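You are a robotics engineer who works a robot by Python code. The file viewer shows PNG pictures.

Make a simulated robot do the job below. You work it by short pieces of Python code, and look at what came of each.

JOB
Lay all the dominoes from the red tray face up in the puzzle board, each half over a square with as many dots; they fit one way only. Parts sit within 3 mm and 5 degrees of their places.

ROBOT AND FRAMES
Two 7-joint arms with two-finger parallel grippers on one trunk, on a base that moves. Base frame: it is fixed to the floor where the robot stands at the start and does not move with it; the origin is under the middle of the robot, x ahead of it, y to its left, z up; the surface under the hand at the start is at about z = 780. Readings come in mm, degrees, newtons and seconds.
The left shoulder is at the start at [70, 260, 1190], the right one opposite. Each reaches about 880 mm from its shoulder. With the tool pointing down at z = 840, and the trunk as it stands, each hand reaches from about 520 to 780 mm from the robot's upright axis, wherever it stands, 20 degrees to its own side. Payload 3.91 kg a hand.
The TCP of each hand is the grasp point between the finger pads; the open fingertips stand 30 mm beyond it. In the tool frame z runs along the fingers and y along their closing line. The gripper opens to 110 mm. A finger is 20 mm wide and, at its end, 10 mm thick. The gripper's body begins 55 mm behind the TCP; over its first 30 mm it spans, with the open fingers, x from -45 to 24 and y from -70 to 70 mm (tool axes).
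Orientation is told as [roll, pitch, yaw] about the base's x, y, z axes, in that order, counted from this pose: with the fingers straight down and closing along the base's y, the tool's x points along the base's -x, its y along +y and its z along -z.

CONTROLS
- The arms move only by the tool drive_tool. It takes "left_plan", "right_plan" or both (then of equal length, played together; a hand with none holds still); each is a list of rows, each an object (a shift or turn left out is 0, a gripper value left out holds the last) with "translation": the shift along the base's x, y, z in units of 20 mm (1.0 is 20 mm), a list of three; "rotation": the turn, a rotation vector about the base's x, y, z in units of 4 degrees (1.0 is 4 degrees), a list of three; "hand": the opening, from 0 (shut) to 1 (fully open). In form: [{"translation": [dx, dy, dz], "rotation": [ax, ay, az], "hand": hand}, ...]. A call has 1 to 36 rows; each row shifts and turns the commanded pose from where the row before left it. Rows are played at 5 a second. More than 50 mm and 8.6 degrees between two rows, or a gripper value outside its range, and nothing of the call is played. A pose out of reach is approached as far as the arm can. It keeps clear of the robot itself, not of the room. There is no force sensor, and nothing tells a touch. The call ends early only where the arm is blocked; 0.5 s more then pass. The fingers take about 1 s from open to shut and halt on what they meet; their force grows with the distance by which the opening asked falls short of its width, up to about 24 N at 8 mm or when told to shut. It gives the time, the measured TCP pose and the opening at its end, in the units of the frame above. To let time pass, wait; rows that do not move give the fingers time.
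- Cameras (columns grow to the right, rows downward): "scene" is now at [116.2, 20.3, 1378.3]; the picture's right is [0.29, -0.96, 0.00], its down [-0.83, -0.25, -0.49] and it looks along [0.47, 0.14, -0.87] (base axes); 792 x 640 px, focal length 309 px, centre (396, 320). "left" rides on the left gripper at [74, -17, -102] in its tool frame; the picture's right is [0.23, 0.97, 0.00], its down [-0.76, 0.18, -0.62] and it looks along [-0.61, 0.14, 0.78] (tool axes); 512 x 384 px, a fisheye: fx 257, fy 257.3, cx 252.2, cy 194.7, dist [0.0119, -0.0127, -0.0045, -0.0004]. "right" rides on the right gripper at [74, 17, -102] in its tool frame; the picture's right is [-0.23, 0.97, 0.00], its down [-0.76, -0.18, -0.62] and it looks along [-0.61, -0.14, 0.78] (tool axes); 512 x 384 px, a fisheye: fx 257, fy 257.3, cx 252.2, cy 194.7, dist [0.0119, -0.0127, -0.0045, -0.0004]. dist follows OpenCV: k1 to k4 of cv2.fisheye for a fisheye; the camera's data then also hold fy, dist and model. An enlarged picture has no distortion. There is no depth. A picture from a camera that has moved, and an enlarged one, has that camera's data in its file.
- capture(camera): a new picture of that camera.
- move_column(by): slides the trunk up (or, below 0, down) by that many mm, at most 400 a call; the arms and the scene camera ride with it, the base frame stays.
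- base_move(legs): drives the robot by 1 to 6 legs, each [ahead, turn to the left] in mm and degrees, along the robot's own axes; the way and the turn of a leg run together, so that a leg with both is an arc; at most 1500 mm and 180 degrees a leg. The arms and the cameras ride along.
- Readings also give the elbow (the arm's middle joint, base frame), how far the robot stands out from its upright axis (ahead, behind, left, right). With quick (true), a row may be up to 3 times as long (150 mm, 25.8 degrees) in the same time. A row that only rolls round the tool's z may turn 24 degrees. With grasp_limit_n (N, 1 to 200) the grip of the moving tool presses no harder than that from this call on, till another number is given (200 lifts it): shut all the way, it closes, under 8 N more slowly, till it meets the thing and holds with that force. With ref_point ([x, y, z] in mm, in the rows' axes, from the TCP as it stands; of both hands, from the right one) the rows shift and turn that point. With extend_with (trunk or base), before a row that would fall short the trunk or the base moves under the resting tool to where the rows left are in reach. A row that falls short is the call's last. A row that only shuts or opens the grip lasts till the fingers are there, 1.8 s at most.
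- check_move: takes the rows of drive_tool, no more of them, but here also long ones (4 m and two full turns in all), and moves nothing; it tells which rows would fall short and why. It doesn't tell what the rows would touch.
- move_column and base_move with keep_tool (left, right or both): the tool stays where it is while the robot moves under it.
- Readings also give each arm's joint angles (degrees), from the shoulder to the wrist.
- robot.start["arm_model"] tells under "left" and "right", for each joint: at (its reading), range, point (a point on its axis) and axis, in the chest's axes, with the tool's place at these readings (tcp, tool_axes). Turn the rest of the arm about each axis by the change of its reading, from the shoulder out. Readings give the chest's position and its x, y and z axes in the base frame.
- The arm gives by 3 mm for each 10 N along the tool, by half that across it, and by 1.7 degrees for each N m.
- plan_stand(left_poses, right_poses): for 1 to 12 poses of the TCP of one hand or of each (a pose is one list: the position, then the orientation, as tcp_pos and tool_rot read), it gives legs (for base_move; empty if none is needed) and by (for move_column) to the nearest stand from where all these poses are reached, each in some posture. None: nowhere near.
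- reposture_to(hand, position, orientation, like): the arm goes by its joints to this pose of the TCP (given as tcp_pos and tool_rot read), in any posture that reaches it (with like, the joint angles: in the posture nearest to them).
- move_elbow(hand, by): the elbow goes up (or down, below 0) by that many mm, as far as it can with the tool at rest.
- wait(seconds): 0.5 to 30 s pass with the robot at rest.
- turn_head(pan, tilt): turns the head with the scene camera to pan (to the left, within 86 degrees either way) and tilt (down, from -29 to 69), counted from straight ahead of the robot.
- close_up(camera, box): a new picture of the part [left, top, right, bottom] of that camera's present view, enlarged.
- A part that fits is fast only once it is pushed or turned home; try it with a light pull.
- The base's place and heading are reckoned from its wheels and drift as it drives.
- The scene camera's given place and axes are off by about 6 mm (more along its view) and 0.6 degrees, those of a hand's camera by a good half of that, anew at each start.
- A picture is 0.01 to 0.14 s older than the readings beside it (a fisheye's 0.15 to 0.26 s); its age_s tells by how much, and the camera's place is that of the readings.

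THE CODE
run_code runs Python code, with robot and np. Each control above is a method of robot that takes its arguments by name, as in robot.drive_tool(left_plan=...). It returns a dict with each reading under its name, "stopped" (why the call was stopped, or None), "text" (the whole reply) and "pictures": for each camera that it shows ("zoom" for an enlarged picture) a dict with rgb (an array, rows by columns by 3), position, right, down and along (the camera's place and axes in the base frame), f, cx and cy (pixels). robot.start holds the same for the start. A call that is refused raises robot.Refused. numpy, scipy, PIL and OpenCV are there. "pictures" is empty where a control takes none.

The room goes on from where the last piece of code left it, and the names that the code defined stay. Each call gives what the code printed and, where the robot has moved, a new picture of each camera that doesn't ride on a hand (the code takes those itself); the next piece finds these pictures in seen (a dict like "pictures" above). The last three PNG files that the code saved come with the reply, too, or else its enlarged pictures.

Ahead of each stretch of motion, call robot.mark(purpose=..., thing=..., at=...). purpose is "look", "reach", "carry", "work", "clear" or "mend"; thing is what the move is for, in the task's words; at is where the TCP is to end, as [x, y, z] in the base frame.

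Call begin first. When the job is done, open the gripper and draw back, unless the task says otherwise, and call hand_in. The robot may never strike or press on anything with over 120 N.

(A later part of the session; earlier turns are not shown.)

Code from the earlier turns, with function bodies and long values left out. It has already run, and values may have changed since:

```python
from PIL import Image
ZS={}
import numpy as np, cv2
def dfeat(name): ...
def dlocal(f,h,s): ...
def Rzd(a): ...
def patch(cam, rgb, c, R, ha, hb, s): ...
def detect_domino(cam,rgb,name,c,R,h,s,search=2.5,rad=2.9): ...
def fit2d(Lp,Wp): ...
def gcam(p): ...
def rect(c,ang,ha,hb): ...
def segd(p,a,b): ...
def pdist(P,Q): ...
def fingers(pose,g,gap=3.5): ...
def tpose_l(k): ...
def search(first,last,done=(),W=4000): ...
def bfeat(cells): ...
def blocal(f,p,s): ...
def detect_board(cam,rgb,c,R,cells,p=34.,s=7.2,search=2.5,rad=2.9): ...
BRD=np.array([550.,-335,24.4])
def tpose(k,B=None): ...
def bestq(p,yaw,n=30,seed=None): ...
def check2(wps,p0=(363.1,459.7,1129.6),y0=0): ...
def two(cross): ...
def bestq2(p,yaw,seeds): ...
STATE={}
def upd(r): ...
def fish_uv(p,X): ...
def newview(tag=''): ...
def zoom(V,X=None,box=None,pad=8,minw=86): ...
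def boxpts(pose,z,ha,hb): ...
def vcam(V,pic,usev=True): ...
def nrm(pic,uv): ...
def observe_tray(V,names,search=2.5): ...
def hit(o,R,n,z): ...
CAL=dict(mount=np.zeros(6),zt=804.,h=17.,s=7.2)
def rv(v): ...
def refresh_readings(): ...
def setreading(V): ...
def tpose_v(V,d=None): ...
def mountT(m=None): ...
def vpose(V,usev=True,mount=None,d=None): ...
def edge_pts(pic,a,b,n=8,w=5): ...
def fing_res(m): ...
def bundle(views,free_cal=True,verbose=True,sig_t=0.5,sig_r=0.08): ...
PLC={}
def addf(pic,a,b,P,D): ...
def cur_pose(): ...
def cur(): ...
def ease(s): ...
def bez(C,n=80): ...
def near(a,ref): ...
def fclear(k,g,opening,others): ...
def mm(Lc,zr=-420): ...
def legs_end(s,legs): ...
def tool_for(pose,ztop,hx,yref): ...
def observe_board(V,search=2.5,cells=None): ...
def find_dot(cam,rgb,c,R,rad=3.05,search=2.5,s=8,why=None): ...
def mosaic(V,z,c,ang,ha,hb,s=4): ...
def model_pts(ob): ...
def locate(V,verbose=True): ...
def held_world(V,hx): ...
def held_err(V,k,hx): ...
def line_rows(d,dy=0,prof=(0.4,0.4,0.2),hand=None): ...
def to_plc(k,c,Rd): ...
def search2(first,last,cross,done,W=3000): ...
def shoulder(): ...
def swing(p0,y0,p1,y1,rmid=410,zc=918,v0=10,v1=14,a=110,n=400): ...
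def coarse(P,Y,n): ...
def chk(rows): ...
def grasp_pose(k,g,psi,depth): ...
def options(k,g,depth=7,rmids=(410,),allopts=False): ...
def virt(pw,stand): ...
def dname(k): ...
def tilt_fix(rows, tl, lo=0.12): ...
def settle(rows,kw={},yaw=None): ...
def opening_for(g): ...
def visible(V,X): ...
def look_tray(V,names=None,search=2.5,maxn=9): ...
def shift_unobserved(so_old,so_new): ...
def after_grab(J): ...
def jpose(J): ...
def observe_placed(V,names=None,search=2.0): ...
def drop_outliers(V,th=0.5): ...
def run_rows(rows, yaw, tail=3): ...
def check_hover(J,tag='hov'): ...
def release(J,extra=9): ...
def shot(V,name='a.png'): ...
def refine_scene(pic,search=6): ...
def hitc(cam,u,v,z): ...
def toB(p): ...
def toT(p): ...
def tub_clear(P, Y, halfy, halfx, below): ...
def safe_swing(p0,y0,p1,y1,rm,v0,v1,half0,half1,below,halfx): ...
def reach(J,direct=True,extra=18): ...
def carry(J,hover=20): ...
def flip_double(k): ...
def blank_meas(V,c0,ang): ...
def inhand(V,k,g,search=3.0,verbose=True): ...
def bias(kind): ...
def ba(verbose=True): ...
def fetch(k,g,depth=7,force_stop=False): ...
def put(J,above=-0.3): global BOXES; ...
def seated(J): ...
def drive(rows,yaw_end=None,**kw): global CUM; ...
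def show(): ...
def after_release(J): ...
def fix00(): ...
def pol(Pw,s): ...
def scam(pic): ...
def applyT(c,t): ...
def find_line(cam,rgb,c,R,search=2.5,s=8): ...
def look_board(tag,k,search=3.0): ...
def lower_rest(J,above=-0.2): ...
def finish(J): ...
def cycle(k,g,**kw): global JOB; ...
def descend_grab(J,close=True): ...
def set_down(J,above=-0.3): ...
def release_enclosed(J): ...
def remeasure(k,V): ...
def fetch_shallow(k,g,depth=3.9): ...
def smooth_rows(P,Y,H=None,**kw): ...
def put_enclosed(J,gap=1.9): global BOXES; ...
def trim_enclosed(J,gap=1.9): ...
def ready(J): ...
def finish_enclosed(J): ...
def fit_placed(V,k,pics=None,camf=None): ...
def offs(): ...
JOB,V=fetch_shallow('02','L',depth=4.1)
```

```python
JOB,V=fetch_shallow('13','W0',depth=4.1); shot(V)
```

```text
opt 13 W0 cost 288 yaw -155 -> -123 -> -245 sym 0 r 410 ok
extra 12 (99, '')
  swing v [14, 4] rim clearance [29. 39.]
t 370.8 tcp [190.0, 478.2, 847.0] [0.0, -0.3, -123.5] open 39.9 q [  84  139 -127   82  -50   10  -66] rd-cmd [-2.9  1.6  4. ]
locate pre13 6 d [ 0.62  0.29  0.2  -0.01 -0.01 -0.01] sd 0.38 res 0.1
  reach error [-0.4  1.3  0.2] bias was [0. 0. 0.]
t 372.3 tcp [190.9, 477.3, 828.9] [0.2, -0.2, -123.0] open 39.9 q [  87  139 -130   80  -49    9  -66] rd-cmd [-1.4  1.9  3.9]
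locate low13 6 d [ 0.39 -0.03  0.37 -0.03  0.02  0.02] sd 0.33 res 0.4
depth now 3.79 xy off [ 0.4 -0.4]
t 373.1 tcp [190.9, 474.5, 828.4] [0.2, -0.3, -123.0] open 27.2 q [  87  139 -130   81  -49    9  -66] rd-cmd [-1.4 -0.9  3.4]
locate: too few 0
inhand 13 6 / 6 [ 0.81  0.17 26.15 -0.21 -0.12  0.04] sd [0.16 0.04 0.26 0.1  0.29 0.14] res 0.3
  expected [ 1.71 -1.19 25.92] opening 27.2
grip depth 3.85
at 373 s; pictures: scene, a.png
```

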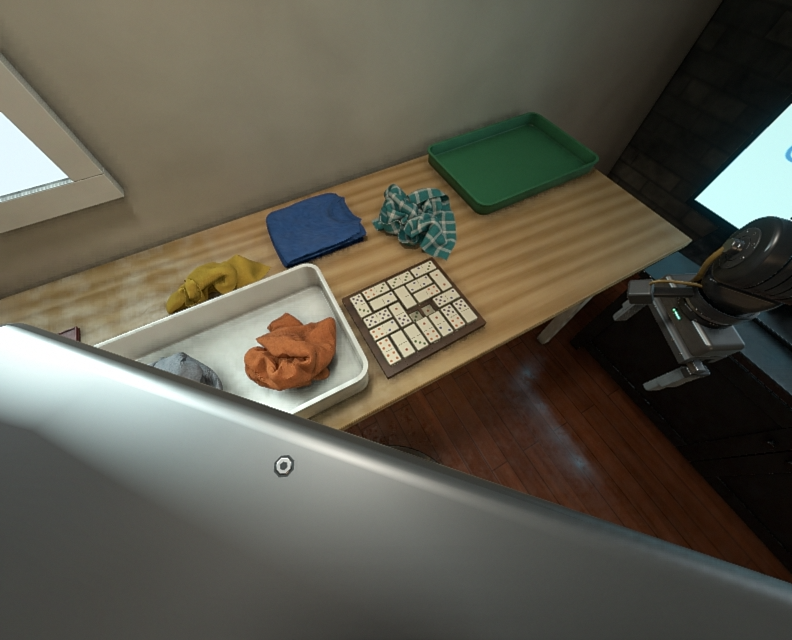

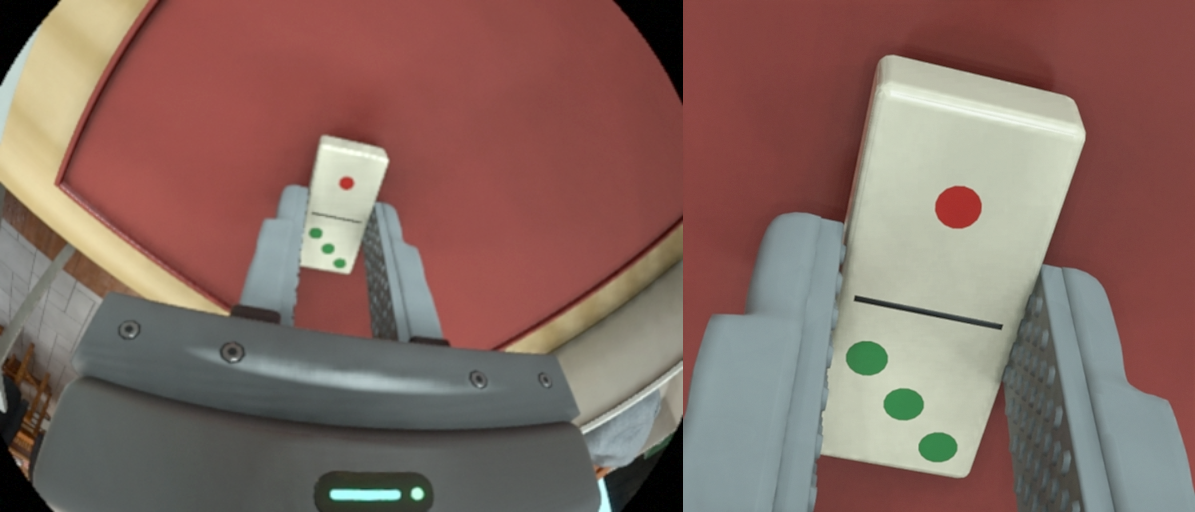

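```python
def ready(J):
    d,dy,e=J['err2']; return np.hypot(*d[:2])<1.6 and abs(dy)<1 and d[2]-CAL['zp']<6.8
finish_enclosed(JOB)
```

```text
swing v [18, 4] rim clearance [25. 25.]
t 379.8 tcp [545.8, -360.8, 861.1] [0.2, -0.1, 115.4] open 27.2 q [  88    7 -114   91  -66   -2  -48] rd-cmd [-3.9  0.6  5.7]
locate hov13 72 d [ 0.34 -1.63 -0.16  0.08 -0.03  0.01] sd 0.03 res 0.8
inhand 13 6 / 6 [ 0.89  0.1  26.18 -0.18 -0.17  0.12] sd [0.11 0.04 0.18 0.1  0.3  0.19] res 0.5
held: along 0.40 across 1.99 yaw 0.17 | top z 834.56 roll -0.11 pitch -0.08
  carry error [-2.  -0.5  1.4] bias was [0. 0. 0.]
t 381.4 tcp [549.0, -361.9, 842.3] [0.1, -0.2, 114.9] open 27.2 q [  86    7 -115   89  -65   -3  -50] rd-cmd [-1.2 -0.2  3.6]
locate set13 71 d [-0.69  0.38  0.45  0.03 -0.02  0.03] sd 0.02 res 1.0
held: along 0.57 across 0.32 yaw -0.32 | top z 816.94 roll -0.11 pitch -0.10
fingertips above neighbours 1.99 domino above seat 5.79
released 13 35.1 [-0.35  0.54 -0.32]
locate rel13 73 d [-0.53 -1.32 -0.12  0.03 -0.02  0.05] sd 0.02 res 3.2
held: along 0.52 across 0.16 yaw -0.28 | top z 811.06 roll -0.02 pitch -0.05
after release 13 OK dz -0.1
at 383 s; pictures: scene, b.png, c.png
```

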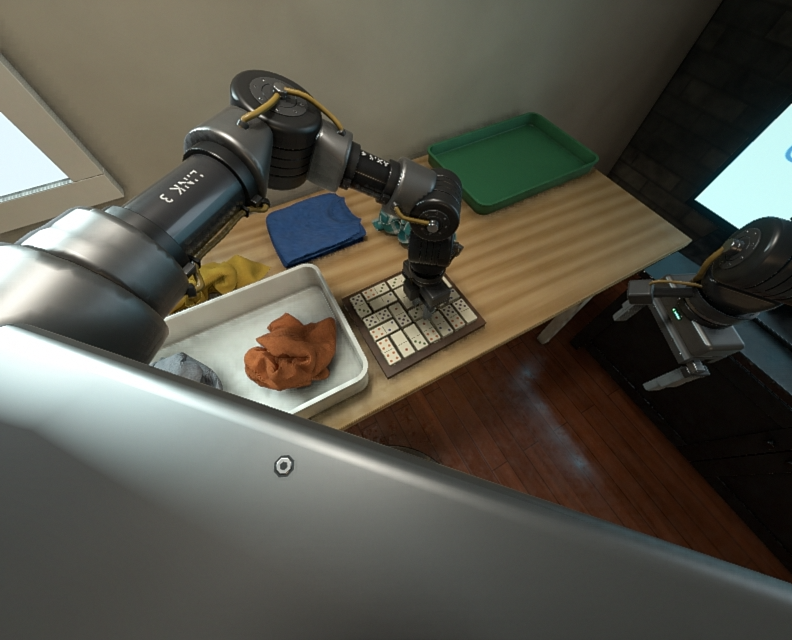

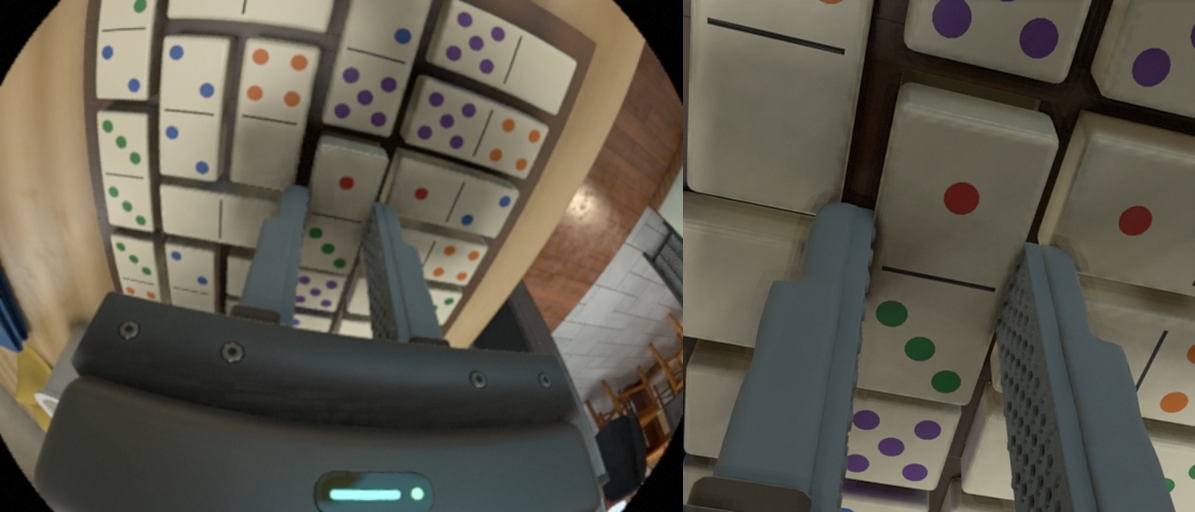

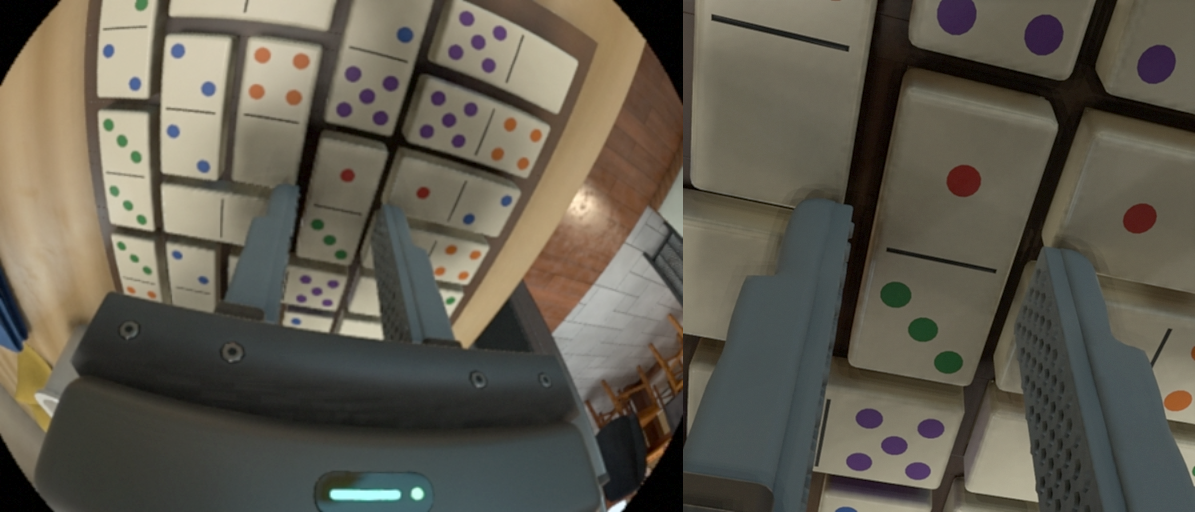

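```python
p,y,tl=cur(); x,yy,h=STATE['robot x, y, heading']; end=np.r_[np.array([x,yy])+Rzd(h)[:2,:2]@[490,265],975]
P=bez([p,p+[0,0,70],np.r_[p[:2],975],end]); s=np.linspace(0,1,len(P))
rows=smooth_rows(P,np.full(len(P),y),35+75*ease((s-0.2)/0.6),ramp=(3,3)); print(tub_clear(P,np.full(len(P),y),72,10,30))
robot.mark(purpose="clear",thing="hand clear of the puzzle board",at=[float(v) for v in end])
run_rows(rows,y); show()
pb=robot.close_up(camera="scene",box=[338,252,492,382])['pictures']['zoom']; cam=scam(pb); Image.fromarray(pb['rgb']).save('a.png')
Lp=[];Wp=[];K=[]
for k in PLC:
    T=tpose(k); c=np.r_[T[:2],CAL['zp']]; R=Rzd(T[2])
    o,info=detect_domino(cam,pb['rgb'],k,c,R,CAL['h'],CAL['s'],search=4)
    for f,uv,X in o: Lp.append(c+R@dlocal(f,CAL['h'],CAL['s'])); Wp.append(X); K.append(k)
Lp=np.array(Lp);Wp=np.array(Wp);K=np.array(K); c,t,e=fit2d(Lp,Wp)
print({k:(int((K==k).sum()),len(dfeat(k)),round(float(e[K==k].max()),1) if (K==k).any() else None) for k in PLC}); print(offs())
im=patch(cam,pb['rgb'],np.r_[BRD[:2],CAL['zp']],Rzd(BRD[2]),125,140,3)[0].astype(np.uint8)
im0=patch(gcam(ZS['b2']),ZS['b2']['rgb'],np.array([553.5,-337,798]),Rzd(24.4),125,140,3)[0].astype(np.uint8)
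Image.fromarray(np.hstack([im0,im])).save('b.png')
```

```text
99
t 385.2 tcp [614.7, -179.7, 974.7] [-0.2, 0.0, 114.9] open 110.1 q [ 104   37 -115  112  -71    5  -59] rd-cmd [-2.   1.2  4.1]
{'04': (6, 6, 1.1), '24': (8, 8, 0.8), '00': (2, 2, 1.0), '33': (8, 8, 0.7), '45': (11, 11, 0.7), '55': (12, 12, 1.0), '34': (9, 9, 0.9), '15': (8, 8, 0.9), '03': (5, 5, 0.9), '44': (10, 10, 0.9), '14': (7, 7, 0.9), '12': (5, 5, 0.5), '23': (7, 7, 1.0), '11': (4, 4, 0.7), '01': (3, 3, 0.4), '22': (6, 6, 0.5), '05': (7, 7, 0.2), '25': (9, 9, 0.6), '35': (10, 10, 0.7), '02': (4, 4, 0.9), '13': (6, 6, 0.4)}
{'04': (0.3, -0.5, 0.1), '24': (-0.6, 0.3, 0.1), '00': (0.1, -0.6, 0.2), '33': (-1.0, 0.4, -0.0), '45': (0.9, 0.5, 0.3), '55': (-0.3, -1.0, 0.1), '34': (0.2, 0.4, -0.3), '15': (-0.7, 0.5, -0.0), '03': (-0.4, -0.6, 0.1), '44': (0.7, 0.3, -0.0), '14': (0.9, -0.2, -0.0), '12': (-0.1, 0.5, 0.1), '23': (-1.0, 1.0, 0.0), '11': (-0.0, -0.1, -0.2), '01': (0.2, -0.6, -0.0), '22': (-0.2, 0.8, 0.1), '05': (0.3, 0.6, -0.1), '25': (0.6, 0.4, 0.2), '35': (-1.0, 0.2, 0.0), '02': (0.2, -0.6, -0.5), '13': (-0.2, 0.5, -0.3)}
at 385 s; pictures: scene, a.png, b.png
```

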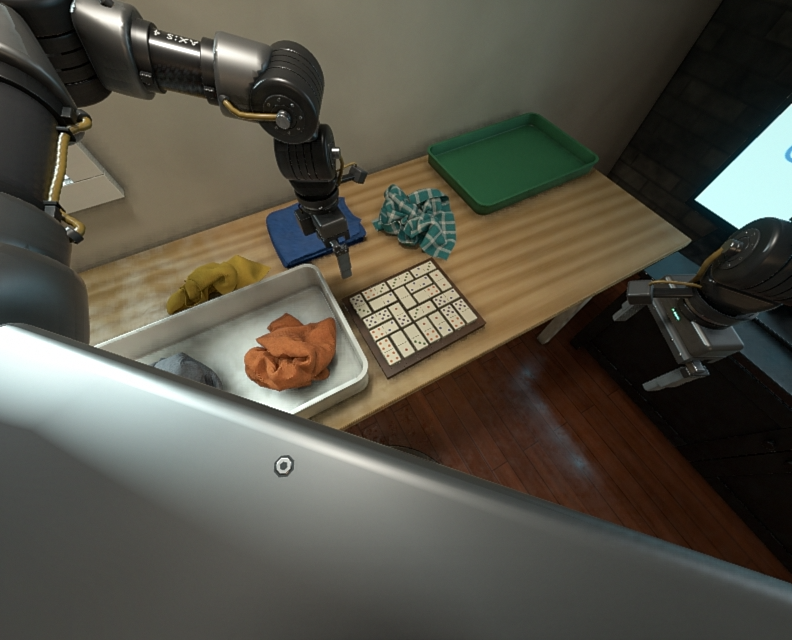

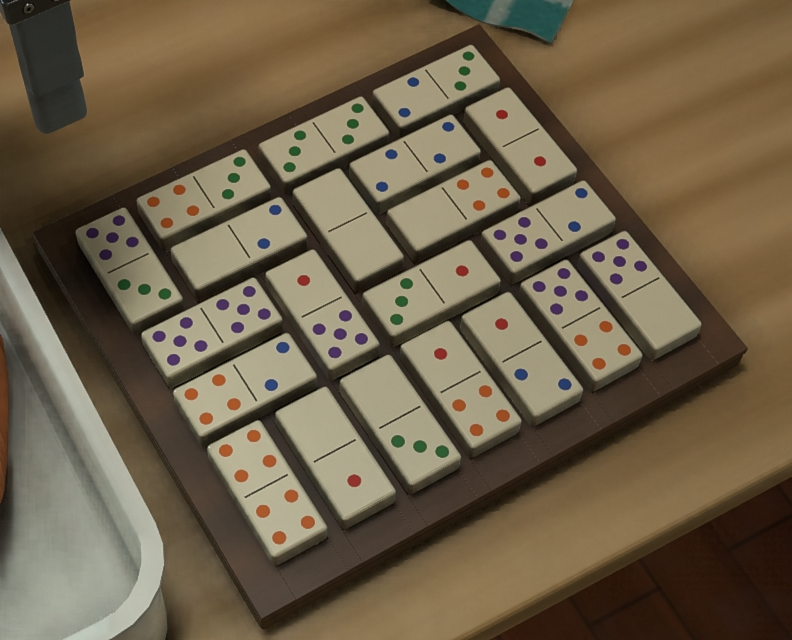

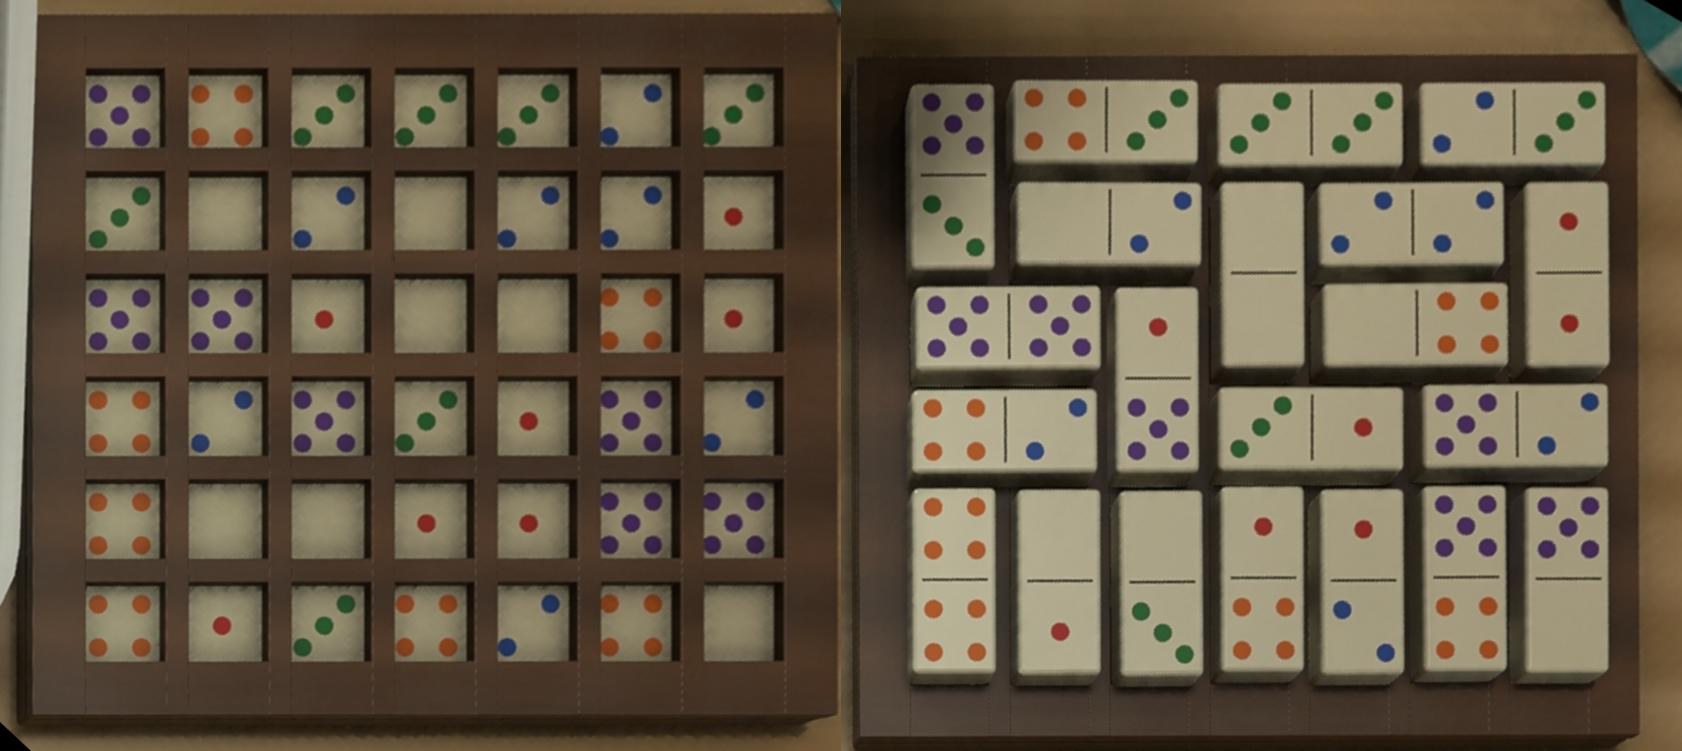

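Request:
hand_in()

```text
Handed in.
```

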